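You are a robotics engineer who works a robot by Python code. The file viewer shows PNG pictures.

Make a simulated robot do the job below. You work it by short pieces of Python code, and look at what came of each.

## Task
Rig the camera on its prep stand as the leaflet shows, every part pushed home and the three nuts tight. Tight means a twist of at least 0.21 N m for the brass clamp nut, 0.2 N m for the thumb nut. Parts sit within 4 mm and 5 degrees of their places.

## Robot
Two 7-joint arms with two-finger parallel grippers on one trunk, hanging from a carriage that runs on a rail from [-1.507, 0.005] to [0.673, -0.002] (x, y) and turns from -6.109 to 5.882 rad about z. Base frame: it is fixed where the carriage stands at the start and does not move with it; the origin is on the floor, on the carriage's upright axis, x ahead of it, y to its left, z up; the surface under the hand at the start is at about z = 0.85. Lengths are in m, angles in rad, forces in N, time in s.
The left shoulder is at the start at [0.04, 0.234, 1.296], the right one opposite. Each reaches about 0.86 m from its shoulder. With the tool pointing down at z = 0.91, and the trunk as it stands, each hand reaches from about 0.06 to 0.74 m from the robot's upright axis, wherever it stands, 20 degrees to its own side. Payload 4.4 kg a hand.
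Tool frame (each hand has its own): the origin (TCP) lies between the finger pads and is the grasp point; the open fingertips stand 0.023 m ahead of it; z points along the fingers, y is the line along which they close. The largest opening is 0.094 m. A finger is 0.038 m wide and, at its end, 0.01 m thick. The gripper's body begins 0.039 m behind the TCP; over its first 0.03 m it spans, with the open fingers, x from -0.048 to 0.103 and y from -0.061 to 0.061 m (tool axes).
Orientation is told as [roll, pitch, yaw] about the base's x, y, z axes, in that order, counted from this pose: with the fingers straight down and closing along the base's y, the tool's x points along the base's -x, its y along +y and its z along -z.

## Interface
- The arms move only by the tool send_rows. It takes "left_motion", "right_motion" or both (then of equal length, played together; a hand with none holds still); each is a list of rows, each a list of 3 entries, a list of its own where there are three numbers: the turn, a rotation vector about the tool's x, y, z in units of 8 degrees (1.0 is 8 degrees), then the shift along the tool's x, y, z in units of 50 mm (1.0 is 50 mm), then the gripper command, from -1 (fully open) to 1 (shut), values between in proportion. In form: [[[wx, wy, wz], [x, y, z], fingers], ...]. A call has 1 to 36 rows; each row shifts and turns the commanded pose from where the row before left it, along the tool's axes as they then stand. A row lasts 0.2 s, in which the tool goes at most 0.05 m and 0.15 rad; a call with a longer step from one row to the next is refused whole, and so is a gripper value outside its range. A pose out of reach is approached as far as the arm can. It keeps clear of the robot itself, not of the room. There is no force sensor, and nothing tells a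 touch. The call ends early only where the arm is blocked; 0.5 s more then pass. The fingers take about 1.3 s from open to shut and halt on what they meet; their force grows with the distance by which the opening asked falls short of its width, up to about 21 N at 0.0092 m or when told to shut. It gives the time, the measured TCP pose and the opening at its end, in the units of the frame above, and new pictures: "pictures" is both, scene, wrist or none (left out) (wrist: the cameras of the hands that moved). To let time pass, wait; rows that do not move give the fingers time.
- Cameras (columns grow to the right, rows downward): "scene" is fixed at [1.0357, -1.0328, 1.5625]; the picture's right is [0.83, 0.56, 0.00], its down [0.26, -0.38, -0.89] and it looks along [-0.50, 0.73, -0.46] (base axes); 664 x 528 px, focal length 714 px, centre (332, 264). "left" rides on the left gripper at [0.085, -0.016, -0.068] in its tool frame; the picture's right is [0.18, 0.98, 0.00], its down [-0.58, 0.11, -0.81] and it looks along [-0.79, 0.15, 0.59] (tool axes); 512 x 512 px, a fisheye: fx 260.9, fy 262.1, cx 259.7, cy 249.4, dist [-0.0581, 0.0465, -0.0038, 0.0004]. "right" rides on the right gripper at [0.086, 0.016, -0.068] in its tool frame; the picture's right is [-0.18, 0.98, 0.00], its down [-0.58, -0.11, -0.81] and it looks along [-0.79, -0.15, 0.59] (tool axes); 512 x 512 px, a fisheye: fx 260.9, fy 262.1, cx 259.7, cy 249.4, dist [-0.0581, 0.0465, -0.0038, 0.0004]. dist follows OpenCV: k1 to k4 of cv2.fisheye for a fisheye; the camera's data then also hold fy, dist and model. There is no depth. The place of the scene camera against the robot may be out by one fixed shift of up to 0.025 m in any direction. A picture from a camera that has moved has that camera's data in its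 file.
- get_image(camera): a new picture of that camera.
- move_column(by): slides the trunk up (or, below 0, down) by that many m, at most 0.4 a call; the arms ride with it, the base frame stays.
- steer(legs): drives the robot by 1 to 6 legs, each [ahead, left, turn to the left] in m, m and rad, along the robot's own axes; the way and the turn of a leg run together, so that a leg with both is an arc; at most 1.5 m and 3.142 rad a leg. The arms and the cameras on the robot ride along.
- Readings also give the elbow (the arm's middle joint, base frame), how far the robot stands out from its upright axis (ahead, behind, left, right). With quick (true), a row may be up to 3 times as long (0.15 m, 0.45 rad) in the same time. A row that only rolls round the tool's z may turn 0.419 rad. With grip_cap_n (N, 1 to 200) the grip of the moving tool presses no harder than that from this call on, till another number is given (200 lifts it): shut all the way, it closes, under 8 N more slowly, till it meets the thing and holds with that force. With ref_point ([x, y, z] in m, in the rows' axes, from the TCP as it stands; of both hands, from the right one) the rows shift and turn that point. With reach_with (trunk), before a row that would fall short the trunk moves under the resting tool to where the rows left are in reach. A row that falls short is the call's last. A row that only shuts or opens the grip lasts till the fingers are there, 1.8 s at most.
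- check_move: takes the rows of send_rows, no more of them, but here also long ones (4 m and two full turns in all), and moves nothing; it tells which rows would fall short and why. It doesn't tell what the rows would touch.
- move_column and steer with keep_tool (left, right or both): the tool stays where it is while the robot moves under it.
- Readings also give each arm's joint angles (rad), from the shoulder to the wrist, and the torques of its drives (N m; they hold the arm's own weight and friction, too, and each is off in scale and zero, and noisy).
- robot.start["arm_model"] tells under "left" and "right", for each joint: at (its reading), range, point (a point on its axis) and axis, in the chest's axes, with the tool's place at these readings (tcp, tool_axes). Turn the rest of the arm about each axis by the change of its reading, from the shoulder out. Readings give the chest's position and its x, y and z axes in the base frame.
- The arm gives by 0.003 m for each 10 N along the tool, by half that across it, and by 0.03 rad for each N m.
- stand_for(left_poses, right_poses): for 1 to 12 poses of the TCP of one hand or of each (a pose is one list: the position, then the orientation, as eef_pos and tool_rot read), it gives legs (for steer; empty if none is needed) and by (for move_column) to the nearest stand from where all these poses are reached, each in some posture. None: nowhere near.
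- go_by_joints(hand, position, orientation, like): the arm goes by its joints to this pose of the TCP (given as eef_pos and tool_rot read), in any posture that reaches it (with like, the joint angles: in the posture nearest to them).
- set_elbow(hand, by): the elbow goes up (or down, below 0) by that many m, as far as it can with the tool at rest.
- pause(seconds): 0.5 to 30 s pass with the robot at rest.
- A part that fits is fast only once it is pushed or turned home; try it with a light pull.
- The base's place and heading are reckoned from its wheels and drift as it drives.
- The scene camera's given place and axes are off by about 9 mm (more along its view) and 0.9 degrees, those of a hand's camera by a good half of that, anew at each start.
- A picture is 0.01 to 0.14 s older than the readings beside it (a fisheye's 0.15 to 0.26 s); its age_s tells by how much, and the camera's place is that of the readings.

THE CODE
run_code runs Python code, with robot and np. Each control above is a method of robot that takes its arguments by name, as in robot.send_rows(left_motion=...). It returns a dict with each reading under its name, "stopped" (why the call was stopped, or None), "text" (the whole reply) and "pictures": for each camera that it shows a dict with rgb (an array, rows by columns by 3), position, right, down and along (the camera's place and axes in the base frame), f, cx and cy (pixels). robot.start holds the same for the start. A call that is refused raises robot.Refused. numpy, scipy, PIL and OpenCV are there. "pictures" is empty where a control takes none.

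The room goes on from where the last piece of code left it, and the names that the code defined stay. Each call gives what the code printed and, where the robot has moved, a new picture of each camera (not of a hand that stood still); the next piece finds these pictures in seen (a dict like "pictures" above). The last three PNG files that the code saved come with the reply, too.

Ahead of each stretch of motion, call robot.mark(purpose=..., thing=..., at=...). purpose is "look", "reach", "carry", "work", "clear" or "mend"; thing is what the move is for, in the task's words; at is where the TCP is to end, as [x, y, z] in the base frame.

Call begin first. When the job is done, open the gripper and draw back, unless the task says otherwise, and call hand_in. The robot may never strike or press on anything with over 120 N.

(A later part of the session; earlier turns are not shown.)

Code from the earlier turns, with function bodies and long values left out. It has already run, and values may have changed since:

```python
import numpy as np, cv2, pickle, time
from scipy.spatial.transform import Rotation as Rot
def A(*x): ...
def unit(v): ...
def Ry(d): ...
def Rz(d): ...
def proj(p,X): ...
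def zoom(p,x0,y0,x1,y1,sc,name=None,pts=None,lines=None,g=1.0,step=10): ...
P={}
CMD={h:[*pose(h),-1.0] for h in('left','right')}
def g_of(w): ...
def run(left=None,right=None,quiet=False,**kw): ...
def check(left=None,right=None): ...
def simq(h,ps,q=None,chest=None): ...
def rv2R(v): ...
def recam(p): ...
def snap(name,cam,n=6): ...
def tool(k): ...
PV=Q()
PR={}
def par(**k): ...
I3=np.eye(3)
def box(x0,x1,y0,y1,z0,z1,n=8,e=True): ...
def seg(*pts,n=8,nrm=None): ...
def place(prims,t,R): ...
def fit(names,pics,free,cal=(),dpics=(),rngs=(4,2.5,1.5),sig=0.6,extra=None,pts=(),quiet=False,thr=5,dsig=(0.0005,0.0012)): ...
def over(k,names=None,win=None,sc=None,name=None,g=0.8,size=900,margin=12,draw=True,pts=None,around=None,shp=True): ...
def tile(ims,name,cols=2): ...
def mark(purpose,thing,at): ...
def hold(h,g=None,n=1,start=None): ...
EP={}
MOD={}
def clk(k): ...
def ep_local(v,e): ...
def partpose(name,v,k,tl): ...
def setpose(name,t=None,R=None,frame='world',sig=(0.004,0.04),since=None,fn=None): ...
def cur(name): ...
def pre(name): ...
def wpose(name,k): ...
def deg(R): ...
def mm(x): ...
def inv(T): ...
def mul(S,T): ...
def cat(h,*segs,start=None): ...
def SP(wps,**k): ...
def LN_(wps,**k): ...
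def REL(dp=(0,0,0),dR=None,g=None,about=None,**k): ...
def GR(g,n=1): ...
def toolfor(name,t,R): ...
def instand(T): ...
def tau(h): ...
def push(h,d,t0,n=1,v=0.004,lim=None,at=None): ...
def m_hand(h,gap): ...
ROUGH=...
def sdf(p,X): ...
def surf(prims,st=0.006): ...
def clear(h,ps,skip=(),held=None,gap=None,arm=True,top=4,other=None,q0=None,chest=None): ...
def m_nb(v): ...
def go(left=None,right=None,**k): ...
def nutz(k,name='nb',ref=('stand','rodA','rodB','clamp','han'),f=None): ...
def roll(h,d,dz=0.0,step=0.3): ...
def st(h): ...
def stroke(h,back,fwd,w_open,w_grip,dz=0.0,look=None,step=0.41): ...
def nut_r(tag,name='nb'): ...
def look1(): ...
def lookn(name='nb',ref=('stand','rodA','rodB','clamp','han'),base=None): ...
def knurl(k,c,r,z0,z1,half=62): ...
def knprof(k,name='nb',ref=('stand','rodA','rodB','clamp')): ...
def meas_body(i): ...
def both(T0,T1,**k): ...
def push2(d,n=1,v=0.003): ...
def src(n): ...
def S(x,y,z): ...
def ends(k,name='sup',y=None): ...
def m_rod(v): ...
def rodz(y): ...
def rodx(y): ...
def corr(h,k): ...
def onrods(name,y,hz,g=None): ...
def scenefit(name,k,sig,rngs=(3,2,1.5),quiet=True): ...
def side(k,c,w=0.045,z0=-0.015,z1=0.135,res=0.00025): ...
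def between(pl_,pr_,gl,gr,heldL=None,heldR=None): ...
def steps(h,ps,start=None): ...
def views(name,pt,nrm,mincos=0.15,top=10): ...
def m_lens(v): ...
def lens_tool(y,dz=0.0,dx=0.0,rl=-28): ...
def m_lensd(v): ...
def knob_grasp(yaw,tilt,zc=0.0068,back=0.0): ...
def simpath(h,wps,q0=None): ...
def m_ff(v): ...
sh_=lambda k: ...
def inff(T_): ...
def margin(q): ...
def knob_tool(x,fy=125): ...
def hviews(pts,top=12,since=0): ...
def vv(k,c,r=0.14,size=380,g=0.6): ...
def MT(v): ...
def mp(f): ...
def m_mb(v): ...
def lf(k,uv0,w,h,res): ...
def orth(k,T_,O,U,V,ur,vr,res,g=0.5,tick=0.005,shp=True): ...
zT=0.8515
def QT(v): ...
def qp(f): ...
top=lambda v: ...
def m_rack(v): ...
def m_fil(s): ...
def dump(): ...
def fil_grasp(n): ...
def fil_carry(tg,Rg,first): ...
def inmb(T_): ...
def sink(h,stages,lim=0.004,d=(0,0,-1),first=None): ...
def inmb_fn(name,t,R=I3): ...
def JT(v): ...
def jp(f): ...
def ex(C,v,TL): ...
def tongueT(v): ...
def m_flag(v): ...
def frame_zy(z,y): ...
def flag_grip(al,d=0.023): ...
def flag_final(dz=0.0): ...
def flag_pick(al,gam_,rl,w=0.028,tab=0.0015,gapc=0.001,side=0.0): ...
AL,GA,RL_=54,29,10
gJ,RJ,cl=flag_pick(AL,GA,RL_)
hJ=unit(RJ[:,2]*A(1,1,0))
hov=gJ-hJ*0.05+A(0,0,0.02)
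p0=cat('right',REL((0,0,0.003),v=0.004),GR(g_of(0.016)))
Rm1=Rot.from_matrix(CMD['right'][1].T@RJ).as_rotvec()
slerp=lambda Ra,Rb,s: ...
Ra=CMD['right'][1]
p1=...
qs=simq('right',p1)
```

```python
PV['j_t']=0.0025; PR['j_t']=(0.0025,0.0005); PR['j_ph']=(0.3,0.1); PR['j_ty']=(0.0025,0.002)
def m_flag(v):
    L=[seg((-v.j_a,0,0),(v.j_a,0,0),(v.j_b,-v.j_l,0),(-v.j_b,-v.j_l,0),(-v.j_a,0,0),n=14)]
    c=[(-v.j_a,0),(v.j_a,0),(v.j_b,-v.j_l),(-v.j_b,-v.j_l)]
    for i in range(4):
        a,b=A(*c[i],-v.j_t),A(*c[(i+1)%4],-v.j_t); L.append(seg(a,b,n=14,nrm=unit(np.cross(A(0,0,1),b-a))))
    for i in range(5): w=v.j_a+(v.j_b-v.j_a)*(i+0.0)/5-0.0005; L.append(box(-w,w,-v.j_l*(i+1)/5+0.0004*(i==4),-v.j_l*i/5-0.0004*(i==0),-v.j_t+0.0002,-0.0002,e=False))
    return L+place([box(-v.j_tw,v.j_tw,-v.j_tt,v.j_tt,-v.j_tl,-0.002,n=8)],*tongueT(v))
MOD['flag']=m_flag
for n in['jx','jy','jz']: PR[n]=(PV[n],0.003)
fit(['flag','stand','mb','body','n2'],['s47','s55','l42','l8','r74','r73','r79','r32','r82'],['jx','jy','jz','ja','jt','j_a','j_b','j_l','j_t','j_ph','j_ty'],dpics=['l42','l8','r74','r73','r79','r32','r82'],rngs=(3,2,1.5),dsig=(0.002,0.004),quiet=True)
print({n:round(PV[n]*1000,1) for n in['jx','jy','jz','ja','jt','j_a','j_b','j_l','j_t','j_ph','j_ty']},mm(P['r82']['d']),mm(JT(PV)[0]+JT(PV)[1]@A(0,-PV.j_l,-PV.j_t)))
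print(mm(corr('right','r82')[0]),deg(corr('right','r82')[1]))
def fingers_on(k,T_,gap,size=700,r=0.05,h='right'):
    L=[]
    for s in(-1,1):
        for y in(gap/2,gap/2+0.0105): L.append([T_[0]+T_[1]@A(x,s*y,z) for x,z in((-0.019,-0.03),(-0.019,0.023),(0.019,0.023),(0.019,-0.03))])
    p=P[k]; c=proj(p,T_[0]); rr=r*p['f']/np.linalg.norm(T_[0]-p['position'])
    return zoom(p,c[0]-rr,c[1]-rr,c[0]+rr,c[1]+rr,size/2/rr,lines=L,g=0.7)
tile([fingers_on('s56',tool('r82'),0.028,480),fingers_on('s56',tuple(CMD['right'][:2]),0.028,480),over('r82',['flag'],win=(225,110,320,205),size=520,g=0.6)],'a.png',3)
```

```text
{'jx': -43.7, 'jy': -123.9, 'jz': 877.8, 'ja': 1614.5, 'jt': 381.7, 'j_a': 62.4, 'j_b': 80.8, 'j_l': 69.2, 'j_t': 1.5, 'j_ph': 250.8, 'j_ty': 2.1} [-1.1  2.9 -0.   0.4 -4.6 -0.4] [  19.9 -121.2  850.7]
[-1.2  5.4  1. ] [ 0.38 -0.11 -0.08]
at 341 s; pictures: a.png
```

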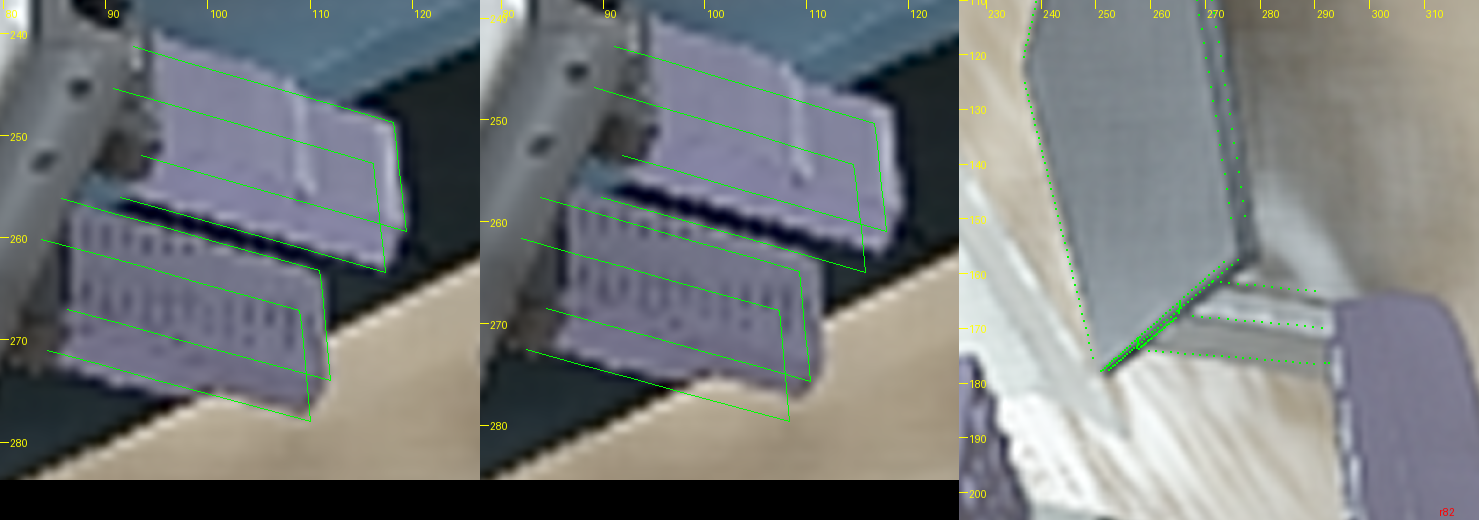

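```python
PV['j_t']=0.002; PV['jx']-=0.0005
def ex(C,v,TL):
    t,R=JT(v); tt,Rt=mul((t,R),tongueT(v)); return A(((t+R@A(0,-v.j_l,-v.j_t))[2]-zT)/0.0001,((tt+Rt@A(0,-v.j_tt+0.0005,-v.j_tl+0.0003))[2]-zT)/0.0002)
P['r82']['d'][1]+=0.0008; recam(P['r82'])
fit(['flag','stand','mb','body','n2'],['s47','s55','l42','l8','r74','r73','r79','r32','r82'],['jx','jy','jz','ja','jt','j_a','j_b','j_l','j_ph','j_ty','j_tl'],dpics=['l42','l8','r74','r73','r79','r32','r82'],rngs=(2,1.5,1.2),dsig=(0.002,0.004),quiet=True,extra=ex)
print({n:round(PV[n]*1000,1) for n in['jx','jy','jz','ja','jt','j_a','j_b','j_l','j_t','j_ph','j_ty','j_tl']},mm(P['r82']['d']))
dT,dR=corr('right','r82'); print(mm(dT),deg(dR))
gJ,RJ,cl=flag_pick(AL,GA,RL_); print(mm(gJ),mm(cl))
tile([fingers_on('s56',tool('r82'),0.028,480),over('r82',['flag'],win=(225,110,320,205),size=520,g=0.6),over('r82',['flag'],win=(225,20,320,115),size=520,g=0.6)],'a.png',3)
```

```text
{'jx': -43.6, 'jy': -124.1, 'jz': 878.1, 'ja': 1615.9, 'jt': 367.7, 'j_a': 62.4, 'j_b': 80.2, 'j_l': 69.3, 'j_t': 2.0, 'j_ph': 267.0, 'j_ty': 2.3, 'j_tl': 30.8} [ 0.6  2.4  0.2  1.7 -3.4  3.3]
[0.5 4.9 1.2] [ 0.45 -0.04  0.13]
[ -38.5 -181.8  888.1] [ 2.3 12.9  0.9]
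at 341 s; pictures: a.png
```

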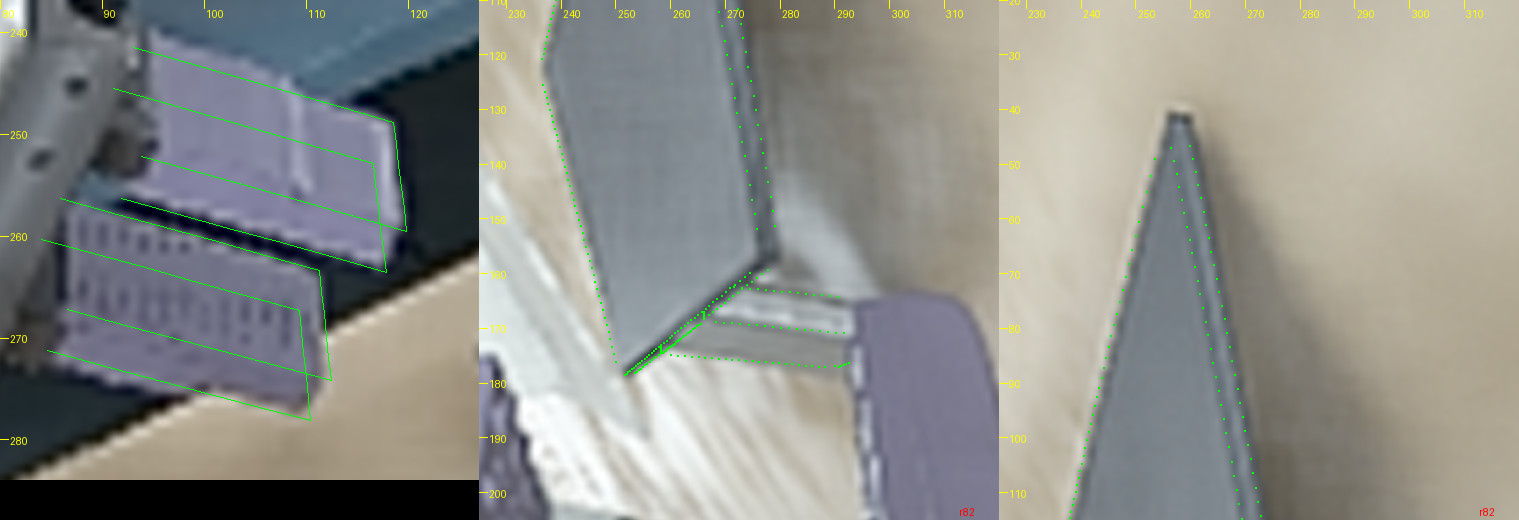

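```python
gJ,RJ,cl=flag_pick(AL,GA,RL_,tab=0.0007,gapc=0.0006); print(mm(cl))
Rc=dR.T@RJ; g2=gJ-dT
t0=tau('right')
ps=cat('right',LN_([(g2-hJ*0.03+A(0,0,0.003),Rc,None,0.016),(g2-hJ*0.02+A(0,0,0.0003),Rc,None,0.011),(g2,Rc,None,0.007)]))
go(right=ps,quiet=True); st('right')
snap('r83','right',5); snap('s57','scene',6)
fit(['flag','stand','mb','body','n2'],['r83'],[],dpics=['r83'],rngs=(6,3,2),dsig=(0.003,0.006))
Tt=tool('r83'); print('corner in tool',mm(Tt[1].T@(cur('flag')[0]+cur('flag')[1]@A(-PV.j_a,0,-0.002)-Tt[0])),mm(Tt[0]-gJ))
tile([fingers_on('s57',tool('r83'),0.028,560),over('r83',['flag'],win=(190,20,350,260),size=760,g=0.6)],'a.png',3)
```

```text
[ 2.4 13.4 -1.6]
z [ -39.1 -183.3  885.5] err [-1.5  1.3 -0.6] [-0.05  0.25 -0.13] F [-1.4 -2.5  2.3] q7 1.203 tau7 0.01 gap 0.028 t 342.8

r83 [ 2.1  1.3  1.3 -1.  -2.1  3.3]; n {'r83': 327} rms 0.61
corner in tool [ 1.1 12.9  0.1] [ 0.  -2.1  0.2]
at 343 s; pictures: scene, right, a.png
```

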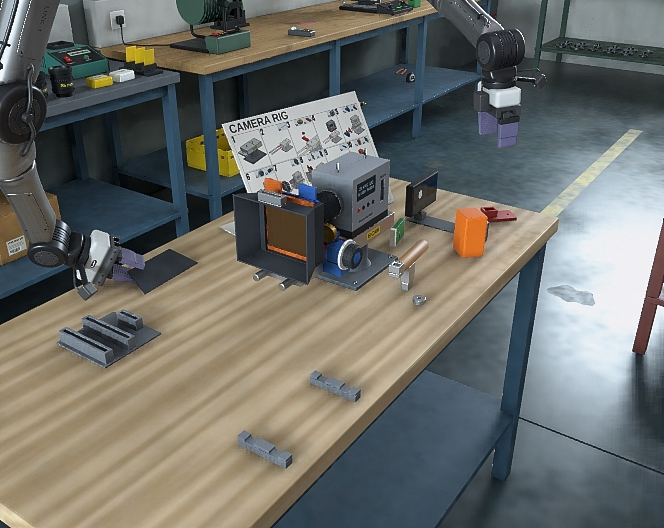

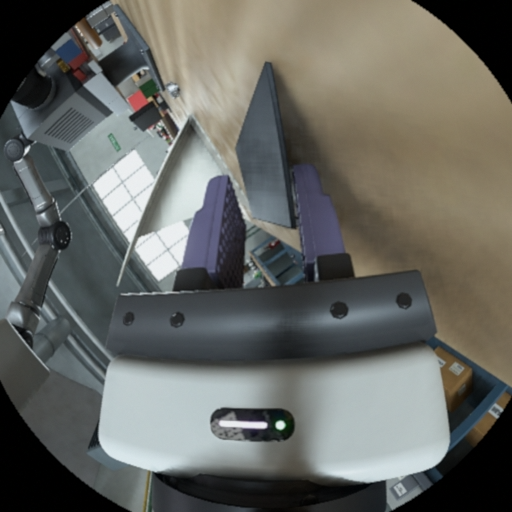

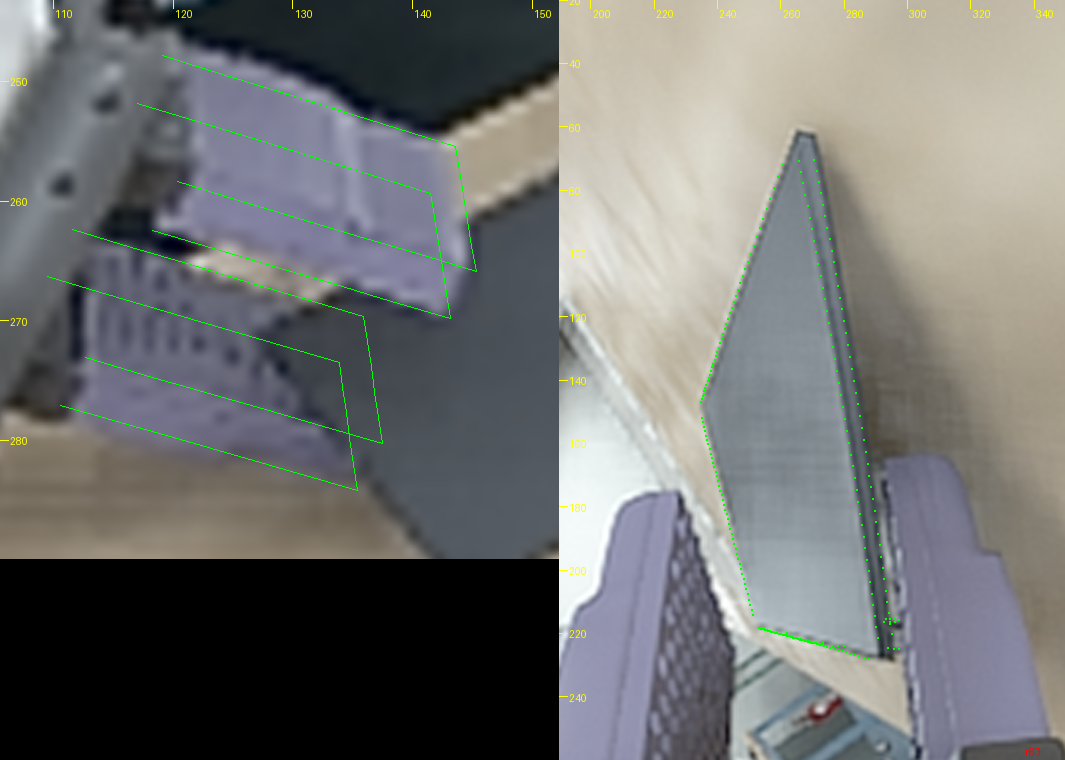

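```python
run(right=cat('right',REL(hJ*0.002,v=0.004)),quiet=True)
run(right=hold('right',1.0),quiet=True); st('right')
snap('r84','right',3)
mark('carry','flag',CMD['right'][0]+A(0,0,0.06))
go(right=cat('right',REL((0,0,0.06),v=0.012)),quiet=True); st('right')
snap('r85','right',5); snap('s58','scene',6)
G_=flag_grip(AL,0.025); f=setpose('flag',*inv(G_),frame='right',sig=((0.004,0.001,0.004),(0.01,0.1,0.01)),since=clk('r84'))
tile([over('r84',['flag'],win=(170,0,350,260),size=700,g=0.6,draw=False),over('r85',['flag'],win=(170,0,350,260),size=700,g=0.6),over('s58',['flag'],size=560,g=0.6,margin=20)],'a.png',3)
```

```text
z [ -36.6 -180.8  887.3] err [-0.2  2.2  1.2] [ 0.55 -0.09 -0.23] F [ 0.7 -2.3  7.2] q7 1.21 tau7 -0.13 gap 0.0065 t 344.2
z [ -35.8 -180.9  948.2] err [0.6 2.1 2.1] [-0.12  0.16 -0.13] F [ 0.1 -1.3 -1.6] q7 0.988 tau7 0.08 gap 0.0018 t 345.7
at 346 s; pictures: scene, right, a.png
```

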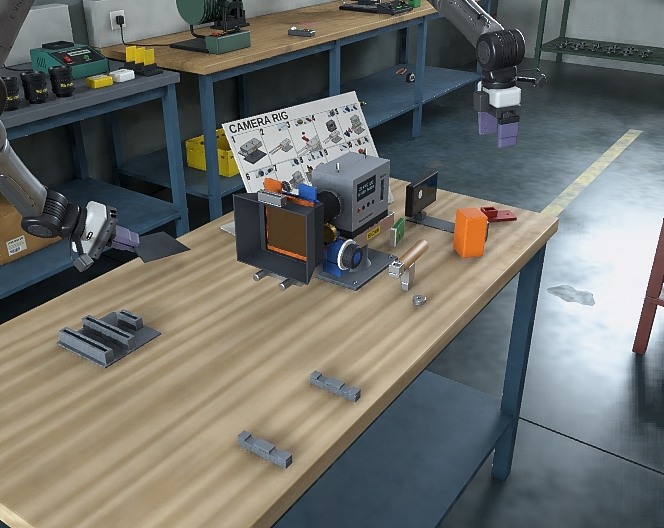

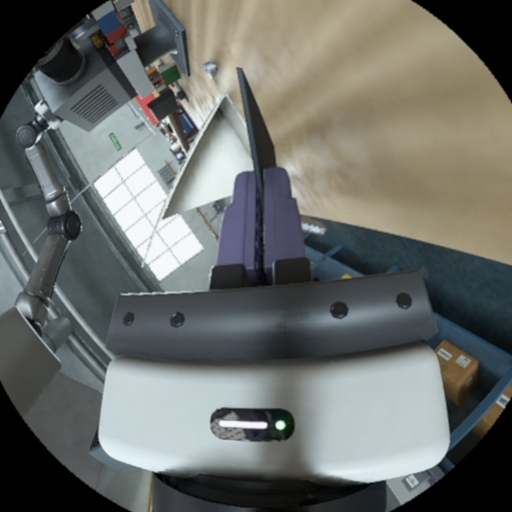

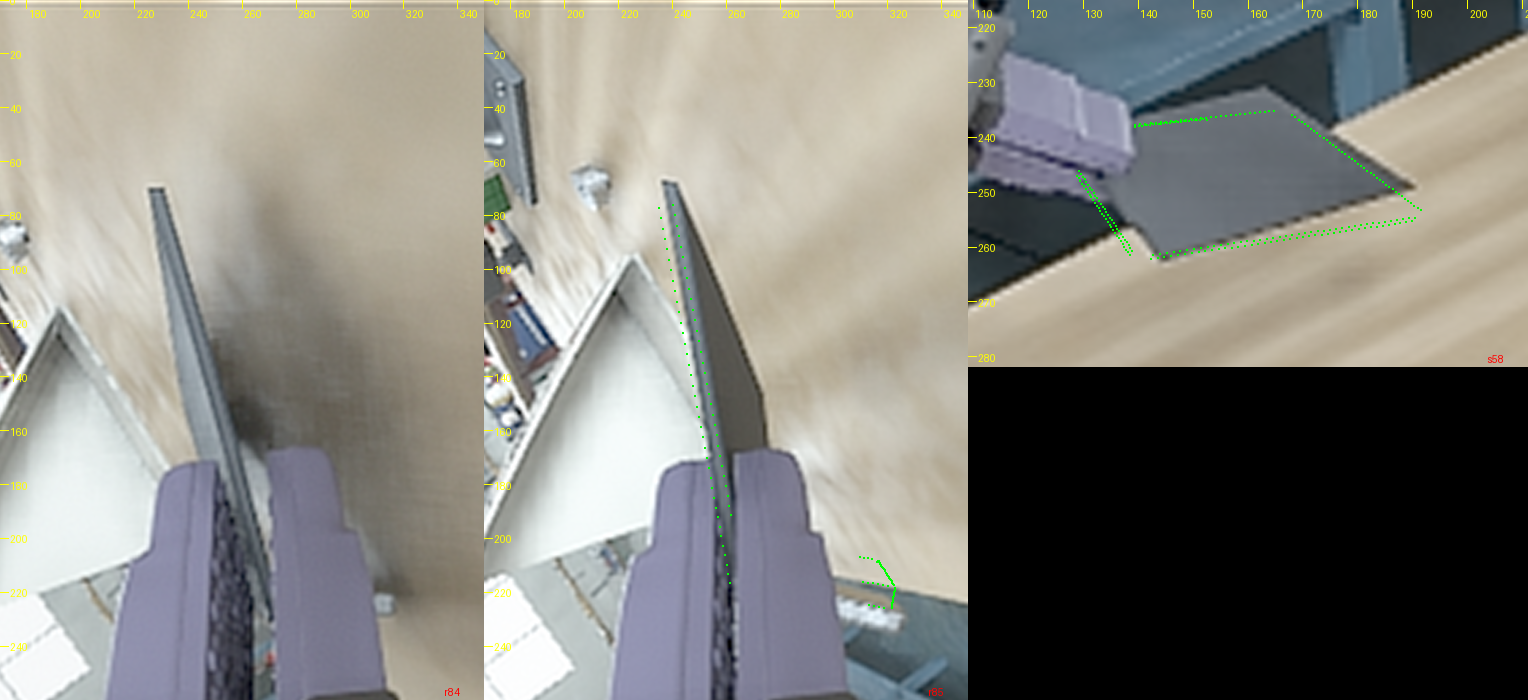

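```python
def hp(name,k,f): return lambda v,tl:(lambda T_:T_[0]+T_[1]@A(*f(v)))(partpose(name,v,k,tl))
pts=[('s58',hp('flag','s58',lambda v:(v.j_a,0,0)),A(163.5,231),1),('s58',hp('flag','s58',lambda v:(v.j_b,-v.j_l,0)),A(190.5,249.3),1),('s58',hp('flag','s58',lambda v:(-v.j_b,-v.j_l,-0.001)),A(144,262.8),1),
     ('r85',hp('flag','r85',lambda v:(-v.j_b,-v.j_l,-0.001)),A(239,67.5),1),('r85',hp('flag','r85',lambda v:(v.j_b,-v.j_l,-0.002)),A(274,146),1.5)]
fit(['stand','n2','body'],['r85'],[],dpics=['r85'],rngs=(6,3,2),dsig=(0.002,0.004))
fit([],[],[f],pts=pts,rngs=(2,))
fit(['flag'],['r85','s58'],[f],rngs=(3,2,1.5),pts=pts)
t_,R_=cur('flag'); print('corner in tool',mm(t_+R_@A(-PV.j_a,0,-0.001)),'alpha',np.degrees(np.arctan2((R_.T@A(0,0,1))[0],-(R_.T@A(0,0,1))[1])),R_[:,2])
tile([over('r85',['flag'],win=(190,40,350,260),size=760,g=0.6),over('s58',['flag'],size=660,g=0.6,margin=20)],'a.png',3)
```

```text
r85 [ 0.9  1.2  1.  -5.   0.5  2.3]; n {'r85': 281} rms 0.59
flag1_x=-4.2(0.6) flag1_y=0.1(0.6) flag1_z=-3.9(1.2) flag1_rx=-1.7(7.9) flag1_ry=-123.7(9.5) flag1_rz=0.1(6.8)
n {} rms 0.56
flag1_x=-3.9(0.4) flag1_y=-0.2(0.2) flag1_z=-4.4(0.5) flag1_rx=-1.6(3.9) flag1_ry=-120.1(6.5) flag1_rz=2.5(3.0)
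n {'r85': 33, 's58': 56} rms 0.46
corner in tool [ 1.9 -0.2 -1.7] alpha 47.11958172717445 [ 0.0024 -1.      0.0018]
at 346 s; pictures: a.png
```

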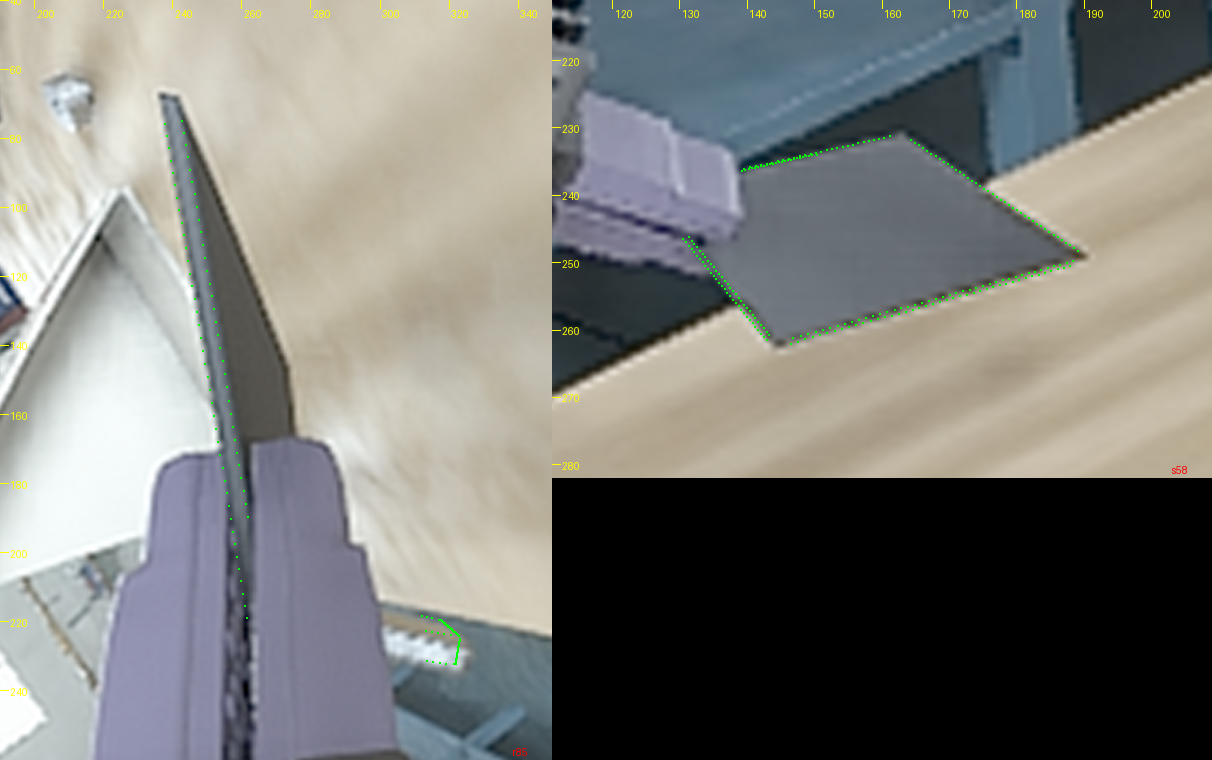

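```python
# refine the silver slot from the close views
par(m_ky=(0.0903,0.001),m_kw=(0.020,0.001),m_kd=(0.003,0.0005))
tile([orth(k,wpose('mb',k),(0,0,PV.m_sz1),(1,0,0),(0,-1,0),(-0.03,0.03),(0.078,0.102),0.00008,g=0.8,tick=0.002) for k in('r77','r76','r72','r81')],'a.png',2)
Tm=cur('mb')
ROUGH['hood']=place([box(-w,w,-PV.m_f+0.046*i/4,-PV.m_f+0.046*(i+1)/4,0.029,0.163-0.008*i/4) for i,w in enumerate((0.082,0.0773,0.0727,0.068))],*Tm)
def flag_tool(dz): return toolfor('flag',*flag_final(dz))
tg,Rg=flag_tool(0.022); tf,Rf=flag_tool(0)
Ra=CMD['right'][1]
ps=cat('right',SP([(A(-0.01,-0.185,1.0),slerp(Ra,Rg,0.15),None),(A(0.12,-0.17,1.14),slerp(Ra,Rg,0.65),None),(tg+A(-0.02,-0.008,0.025),Rg,None),(tg+A(0,0,0.012),Rg,None),(tg,Rg,None)],v=0.035,wv=0.12,rad=0.04))
clear('right',ps,held='flag',gap=0.002,top=6); qs=simq('right',ps); print(len(ps),steps('right',ps),min(margin(q) for q,e in qs),max(e for q,e in qs)); print(np.round([q for q,e in qs][::3],2))
clear('right',[(tf,Rf,1)],gap=0.012,top=6,q0=qs[-1][0]); print(mm(tf))
r=check(right=ps+[(tf,Rf,1)])
```

```text
right [('hood/held', -5.7, 8), ('mb/held', 0.5, 8), ('hood/hand', 5.7, 16), ('fo/hand', 9.2, 16), ('mb/hand', 10.5, 16), ('fb/hand', 22.1, 16)] ik 0.0 [-0.27  0.16 -0.92  1.56 -1.84 -1.75  0.08]
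17 [0.114 0.026] 0.26 4.865617466682845e-05
[[-0.27  0.73 -1.58  1.36 -2.05 -0.88  0.88]
 [-0.41  0.76 -1.4   1.6  -1.86 -1.04  0.59]
 [-0.48  0.71 -1.26  1.76 -1.76 -1.24  0.37]
 [-0.51  0.61 -1.14  1.88 -1.75 -1.43  0.18]
 [-0.44  0.41 -1.04  1.82 -1.79 -1.59  0.08]
 [-0.32  0.2  -0.93  1.66 -1.86 -1.75  0.02]]
right [('fb/hand', 0.8, 0), ('mb/hand', 2.9, 0), ('hood/hand', 5.5, 0), ('fo/hand', 5.8, 0), ('lens/hand', 54.4, 0), ('mb/arm', 75.4, 0)] ik 0.0 [-0.26  0.14 -0.92  1.47 -1.82 -1.76  0.14]
[ 243.4 -125.7 1122.1]
every row is in reach
at 346 s; pictures: scene, a.png
```

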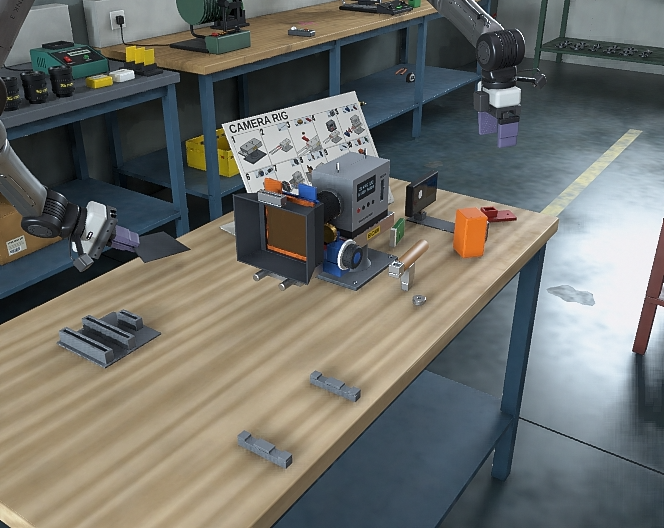

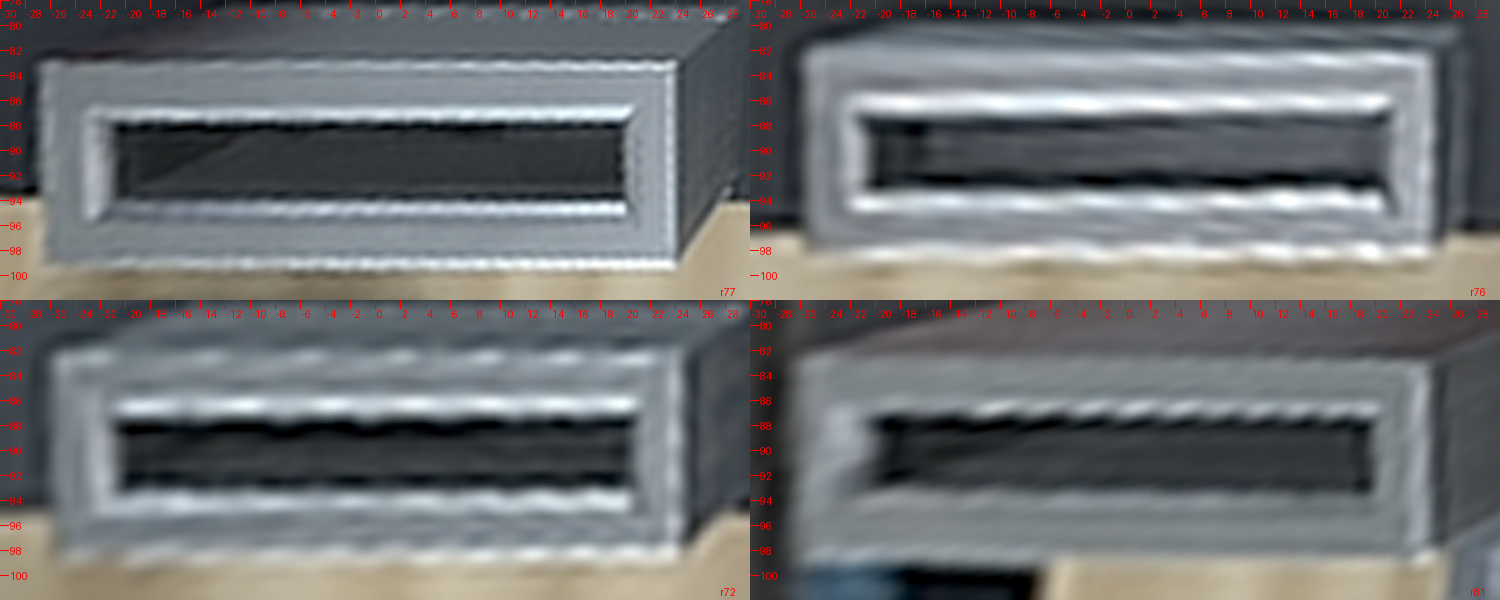

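```python
PV['m_sy']=0.0905; PV['m_sd']=0.008; PV['m_sw']=0.025
tg,Rg=flag_tool(0.024)
ps=cat('right',SP([(A(-0.015,-0.185,1.02),slerp(Ra,Rg,0.2),None),(A(0.08,-0.165,1.165),slerp(Ra,Rg,0.72),None),(tg+A(-0.03,-0.01,0.028),Rg,None),(tg+A(-0.002,0,0.014),Rg,None),(tg,Rg,None)],v=0.035,wv=0.12,rad=0.04))
clear('right',ps,held='flag',gap=0.002,top=6); qs=simq('right',ps); print(len(ps),steps('right',ps),min(margin(q) for q,e in qs),max(e for q,e in qs))
clear('right',ps[:-3],held='flag',gap=0.002,top=4)
```

```text
right [('hood/hand', 5.7, 16), ('mb/held', 9.0, 16), ('fo/hand', 9.3, 16), ('mb/hand', 10.5, 16), ('hood/held', 21.6, 8), ('fb/hand', 24.1, 16)] ik 0.0 [-0.28  0.16 -0.92  1.57 -1.84 -1.74  0.07]
17 [0.12  0.033] 0.26 4.7940449096795354e-05
right [('hood/held', 21.6, 8), ('mb/held', 41.9, 8), ('table/held', 51.8, 0), ('fo/held', 54.4, 13)] ik 0.0 [-0.45  0.34 -1.01  1.81 -1.86 -1.69  0.04]
at 346 s; pictures: none, as the robot has not moved
```

```python
off_=A(-0.008,0,0.004)
ps=cat('right',SP([(A(-0.015,-0.185,1.02),slerp(Ra,Rg,0.2),None),(A(0.08,-0.165,1.165),slerp(Ra,Rg,0.72),None),(tg+A(-0.035,-0.01,0.028),Rg,None),(tg+off_+A(-0.004,0,0.01),Rg,None),(tg+off_,Rg,None)],v=0.035,wv=0.12,rad=0.04))
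mark('carry','flag',tg)
go(right=ps)
snap('r86','right',5); snap('s59','scene',6)
fit(['stand','body','ff','lens','mb','fo','fb','rodA','rodB'],['r86'],[],dpics=['r86'],rngs=(8,4,2),dsig=(0.003,0.006))
fit(['flag'],['r86','s59'],[pre('flag')],rngs=(4,2,1.5))
def tongue_tip(T_): e=mul(inv(cur('mb')),mul(T_,mul(tongueT(PV),(A(0,0,-PV.j_tl),I3)))); return mm(e[0]-A(0,-0.0904,PV.m_sz1)),deg(e[1])
print('tip vs slot mouth',tongue_tip(wpose('flag','r86')),'cmd',tongue_tip(mul(tuple(CMD['right'][:2]),cur('flag'))))
tile([over('r86',['flag','mb','fo','fb'],win=(200,30,400,270),size=760,g=0.6),over('s59',['flag','mb'],around=(S(0,-180,270),0.1),size=760,g=0.6)],'a.png',3)
```

```text
t 349.8 chest [-0.0, 0.0008, 1.6047]
right pos [ 0.2351 -0.1256  1.1513] err mm [-0.3  0.2  1.2] deg [ 0.23  0.43 -0.08] gap 0.0018 
   q [-0.333, 0.141, -0.871, 1.604, -1.887, -1.696, 0.066] tau [-1.2, -2.4, -1.69, 6.57, -1.01, -0.36, -0.08] elbow [-0.0617, -0.2645, 1.2415]

r86 [  7.    3.2  -2.2 -10.7   0.8 -14.4]; n {'r86': 85} rms 0.79
flag1_x=-0.0(0.4) flag1_y=0.4(0.2) flag1_z=-10.0(0.4) flag1_rx=2.5(3.1) flag1_ry=-102.8(10.2) flag1_rz=7.9(2.8)
n {'r86': 32, 's59': 74} rms 0.65
tip vs slot mouth (array([-8.4,  2.9, 10.5]), array([-0.32, -0.17, -1.76])) cmd (array([-14.5,   0.9,  12.1]), array([ 0.09, -0.63, -0.85]))
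at 350 s; pictures: scene, right, a.png
```

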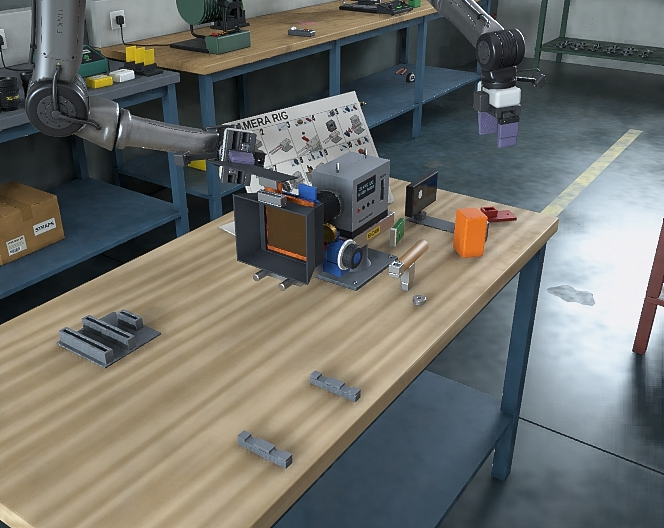

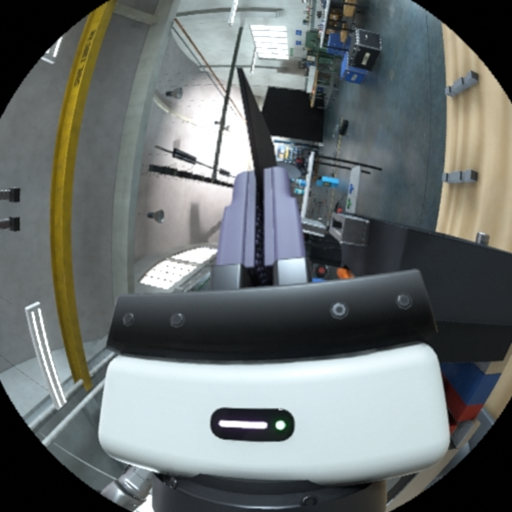

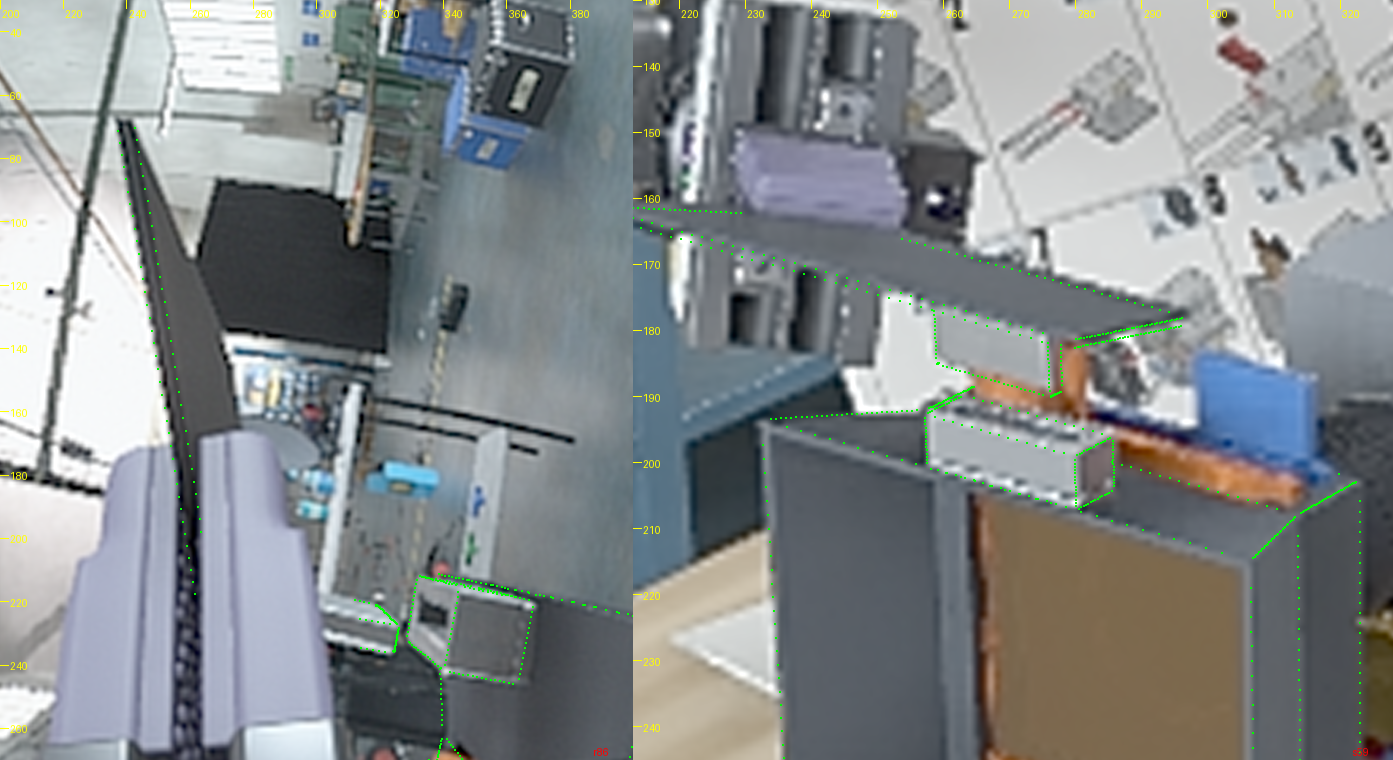

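```python
pf=EP['flag'][-1]['pre']
for a_,v_ in zip(('x','y','z','rx','ry','rz'),(-3.9,-0.2,-4.4,-1.6,-120.1,2.5)): PV[pf+a_]=v_/1000
fit(['flag'],['r85','s58','r86'],[pf+'*'],rngs=(2,1.5),pts=pts); Tin=cur('flag')
def joint(name,h,kh,ks,ref,Tin,sig=(0.0007,0.008),dsig=(0.004,0.006),rngs=(5,3,2,1.5),free=(),T0=None):
    """world pose of a held part and the hand's pose together, from a hand picture and a scene picture"""
    old=list(EP[name]); T0=T0 or mul(tool(kh),Tin); f=setpose(name,*T0,sig=(0.006,0.03),since=clk(kh)); e=EP[name][-1]
    def ex(C,v,TL):
        a=ep_local(v,e); b=mul(TL[kh],Tin); return np.concatenate([(a[0]-b[0])/sig[0],Rot.from_matrix(a[1]@b[1].T).as_rotvec()/sig[1]])
    fit(list(ref)+[name],[kh,ks],[f]+list(free),dpics=[kh],rngs=rngs,dsig=dsig,extra=ex); Tw=cur(name); e['Tw']=Tw
    ims=[over(kh,list(ref)+[name],around=(Tw[0],0.06),size=700,g=0.6),over(ks,list(ref)+[name],around=(Tw[0],0.09),size=700,g=0.6)]
    EP[name]=old; return Tw,ims
P['r86']['d']=A(0.001,0.002,-0.001,0,0,-0.003); recam(P['r86'])
Tw,ims=joint('flag','right','r86','s59',['mb','fo','fb','rodA','rodB'],Tin,free=[pre('mb')])
print('tip vs slot mouth',tongue_tip(Tw),'mb',mm(instand(cur('mb'))[0]),deg(instand(cur('mb'))[1]))
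tile(ims,'a.png')
```

```text
flag1_x=-4.0(0.4) flag1_y=-0.1(0.2) flag1_z=-4.7(0.4) flag1_rx=-0.6(3.7) flag1_ry=-121.4(6.4) flag1_rz=1.9(2.7)
n {'r85': 32, 's58': 58, 'r86': 26} rms 0.46
mb3_x=0.6(0.4) mb3_y=-0.7(0.5) mb3_z=-0.2(0.4) mb3_rx=-3.4(2.7) mb3_ry=6.9(2.3) mb3_rz=5.5(3.1) flag2_x=1.4(0.7) flag2_y=-1.5(0.6) flag2_z=1.7(0.4) flag2_rx=-0.2(4.0) flag2_ry=3.1(3.9) flag2_rz=-3.7(7.0)
r86 [ 2.3  0.5  1.1 -1.2 -0.6 -6.2]; n {'r86': 114, 's59': 357} rms 0.51
tip vs slot mouth (array([-9.3,  2.6, 12.7]), array([ 0.12,  0.29, -0.67])) mb [  0.9 -89.4  80.4] [0.1  0.39 0.31]
at 350 s; pictures: a.png
```

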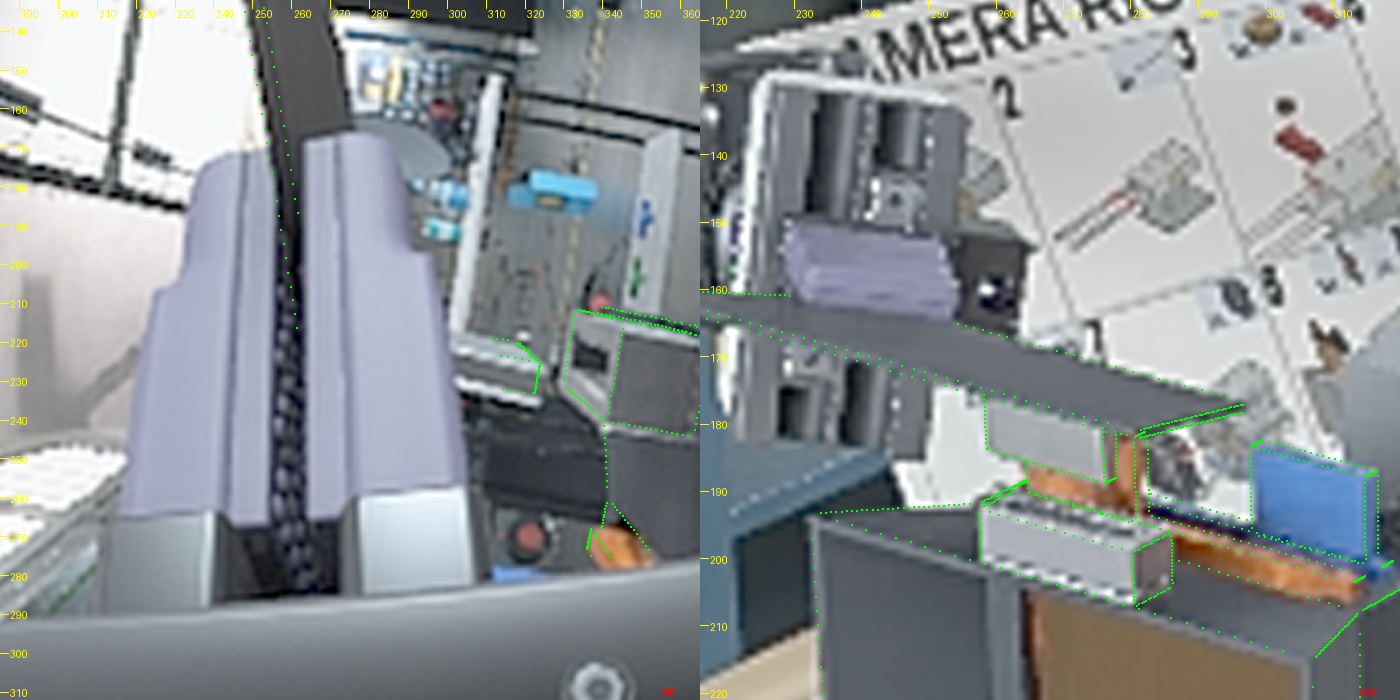

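```python
tipw=mul(Tw,mul(tongueT(PV),(A(0,0,-PV.j_tl),I3)))[0]
go(right=cat('right',REL((0.0088,-0.0032,-0.0085),Rz(0.6)@Ry(-0.2),about=tipw,v=0.007)),quiet=True); t0=tau('right'); st('right')
snap('r87','right',6); snap('s60','scene',8)
P['r87']['d']=P['r86']['d'].copy(); recam(P['r87'])
PR['j_tt']=(0.0027,0.0003); PR['j_ty']=(0.002,0.001); PR['j_tl']=(0.031,0.001); PR['j_tw']=(0.0197,0.0004); PR['j_ph']=(0.267,0.02)
PV['j_ty']=0.0013; PV['j_tt']=0.0027
Tw,ims=joint('flag','right','r87','s60',['mb','fo','fb','rodA','rodB'],Tin,free=[pre('mb'),'j_ty','j_tl','j_ph'],rngs=(4,2,1.5))
print('tip vs slot mouth',tongue_tip(Tw),'mb',mm(instand(cur('mb'))[0]),deg(instand(cur('mb'))[1]))
tile([ims[0],ims[1],over('r87',['flag'],win=(295,200,375,260),size=700,draw=False,g=0.7),over('s60',['flag'],win=(250,170,295,212),size=560,draw=False,g=0.7)],'a.png')
```

```text
z [ 244.1 -130.8 1143.3] err [-0.  -1.2  2. ] [ 0.09  0.06 -0.18] F [0. 0. 0.] q7 0.096 tau7 0.03 gap 0.0018 t 350.8
mb3_x=0.7(0.4) mb3_y=-0.5(0.4) mb3_z=-0.5(0.4) mb3_rx=-3.5(2.8) mb3_ry=4.6(2.4) mb3_rz=4.6(3.1) j_ty=1.4(0.7) j_tl=32.5(0.3) j_ph=270.6(17.3) flag2_x=-0.9(0.6) flag2_y=1.0(0.8) flag2_z=-0.6(0.4) flag2_rx=2.6(4.6) flag2_ry=4.2(3.7) flag2_rz=1.4(6.9)
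r87 [ 1.6  0.9  0.8 -1.2  1.2 -2.7]; n {'r87': 114, 's60': 334} rms 0.52
tip vs slot mouth (array([-0.1,  0.4,  4.1]), array([ 0.31, -0.16,  0.05])) mb [  1.  -89.2  80.1] [0.1  0.26 0.27]
at 351 s; pictures: scene, right, a.png
```

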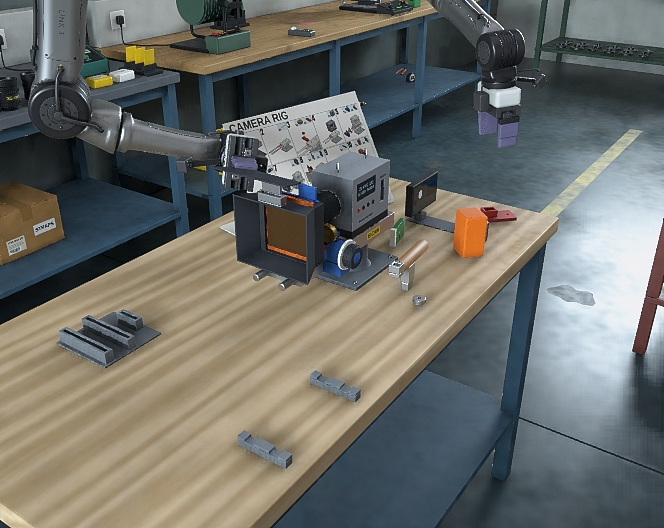

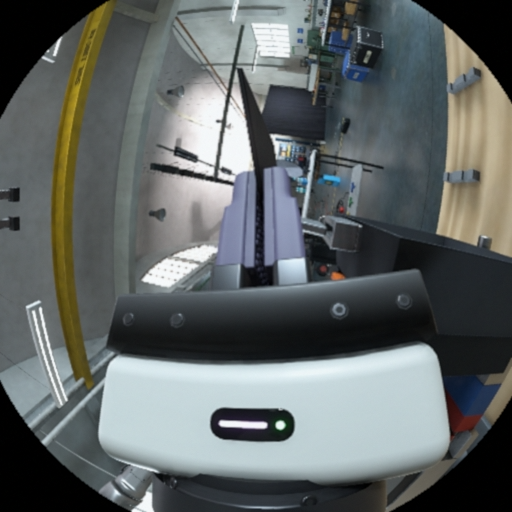

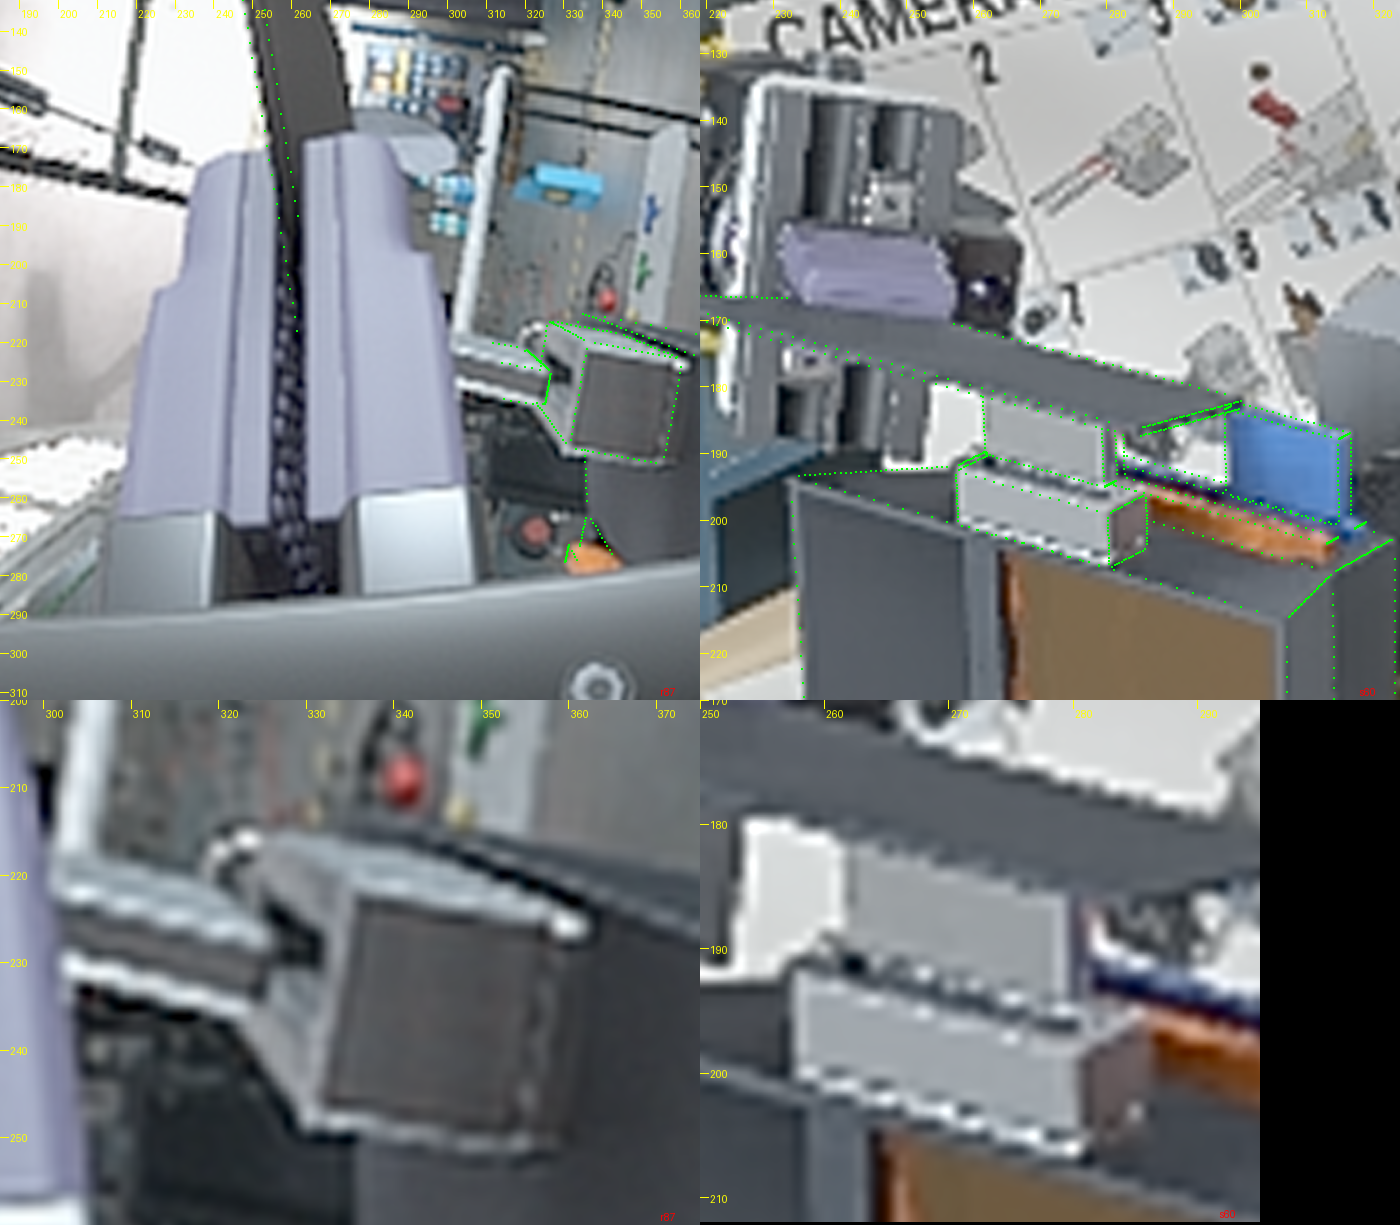

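```python
import inspect
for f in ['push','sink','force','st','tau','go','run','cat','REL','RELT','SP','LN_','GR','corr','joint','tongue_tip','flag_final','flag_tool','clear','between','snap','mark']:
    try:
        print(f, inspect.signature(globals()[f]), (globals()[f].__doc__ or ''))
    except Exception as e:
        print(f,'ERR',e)
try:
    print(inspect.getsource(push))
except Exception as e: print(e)
print(CMD)
```

```text
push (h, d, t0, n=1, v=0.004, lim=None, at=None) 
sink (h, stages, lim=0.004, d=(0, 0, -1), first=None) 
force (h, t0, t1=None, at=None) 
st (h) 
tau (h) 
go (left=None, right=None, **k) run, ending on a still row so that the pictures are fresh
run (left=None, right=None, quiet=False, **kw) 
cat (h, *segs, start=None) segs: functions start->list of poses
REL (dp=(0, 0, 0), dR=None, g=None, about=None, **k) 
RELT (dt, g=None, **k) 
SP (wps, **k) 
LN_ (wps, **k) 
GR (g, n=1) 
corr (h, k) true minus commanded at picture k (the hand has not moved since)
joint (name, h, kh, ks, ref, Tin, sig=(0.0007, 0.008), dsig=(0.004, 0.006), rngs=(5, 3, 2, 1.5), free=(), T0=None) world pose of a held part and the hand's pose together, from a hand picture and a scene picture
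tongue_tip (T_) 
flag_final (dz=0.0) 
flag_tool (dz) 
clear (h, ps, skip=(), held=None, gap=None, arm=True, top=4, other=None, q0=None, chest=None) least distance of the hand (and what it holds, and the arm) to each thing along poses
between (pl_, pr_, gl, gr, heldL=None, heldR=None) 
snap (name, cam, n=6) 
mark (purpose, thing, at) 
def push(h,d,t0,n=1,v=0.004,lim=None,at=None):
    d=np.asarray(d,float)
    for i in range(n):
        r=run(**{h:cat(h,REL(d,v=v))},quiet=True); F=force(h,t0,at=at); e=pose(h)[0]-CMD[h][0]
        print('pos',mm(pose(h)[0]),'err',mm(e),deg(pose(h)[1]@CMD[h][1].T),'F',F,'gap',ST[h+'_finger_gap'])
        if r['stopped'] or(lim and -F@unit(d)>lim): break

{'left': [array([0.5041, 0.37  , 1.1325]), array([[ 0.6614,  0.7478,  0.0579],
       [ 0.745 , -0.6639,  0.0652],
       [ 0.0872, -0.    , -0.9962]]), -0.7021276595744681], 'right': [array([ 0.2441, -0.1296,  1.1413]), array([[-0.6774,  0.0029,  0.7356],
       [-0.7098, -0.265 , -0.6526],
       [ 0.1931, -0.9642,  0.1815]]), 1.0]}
at 351 s; pictures: none, as the robot has not moved
```

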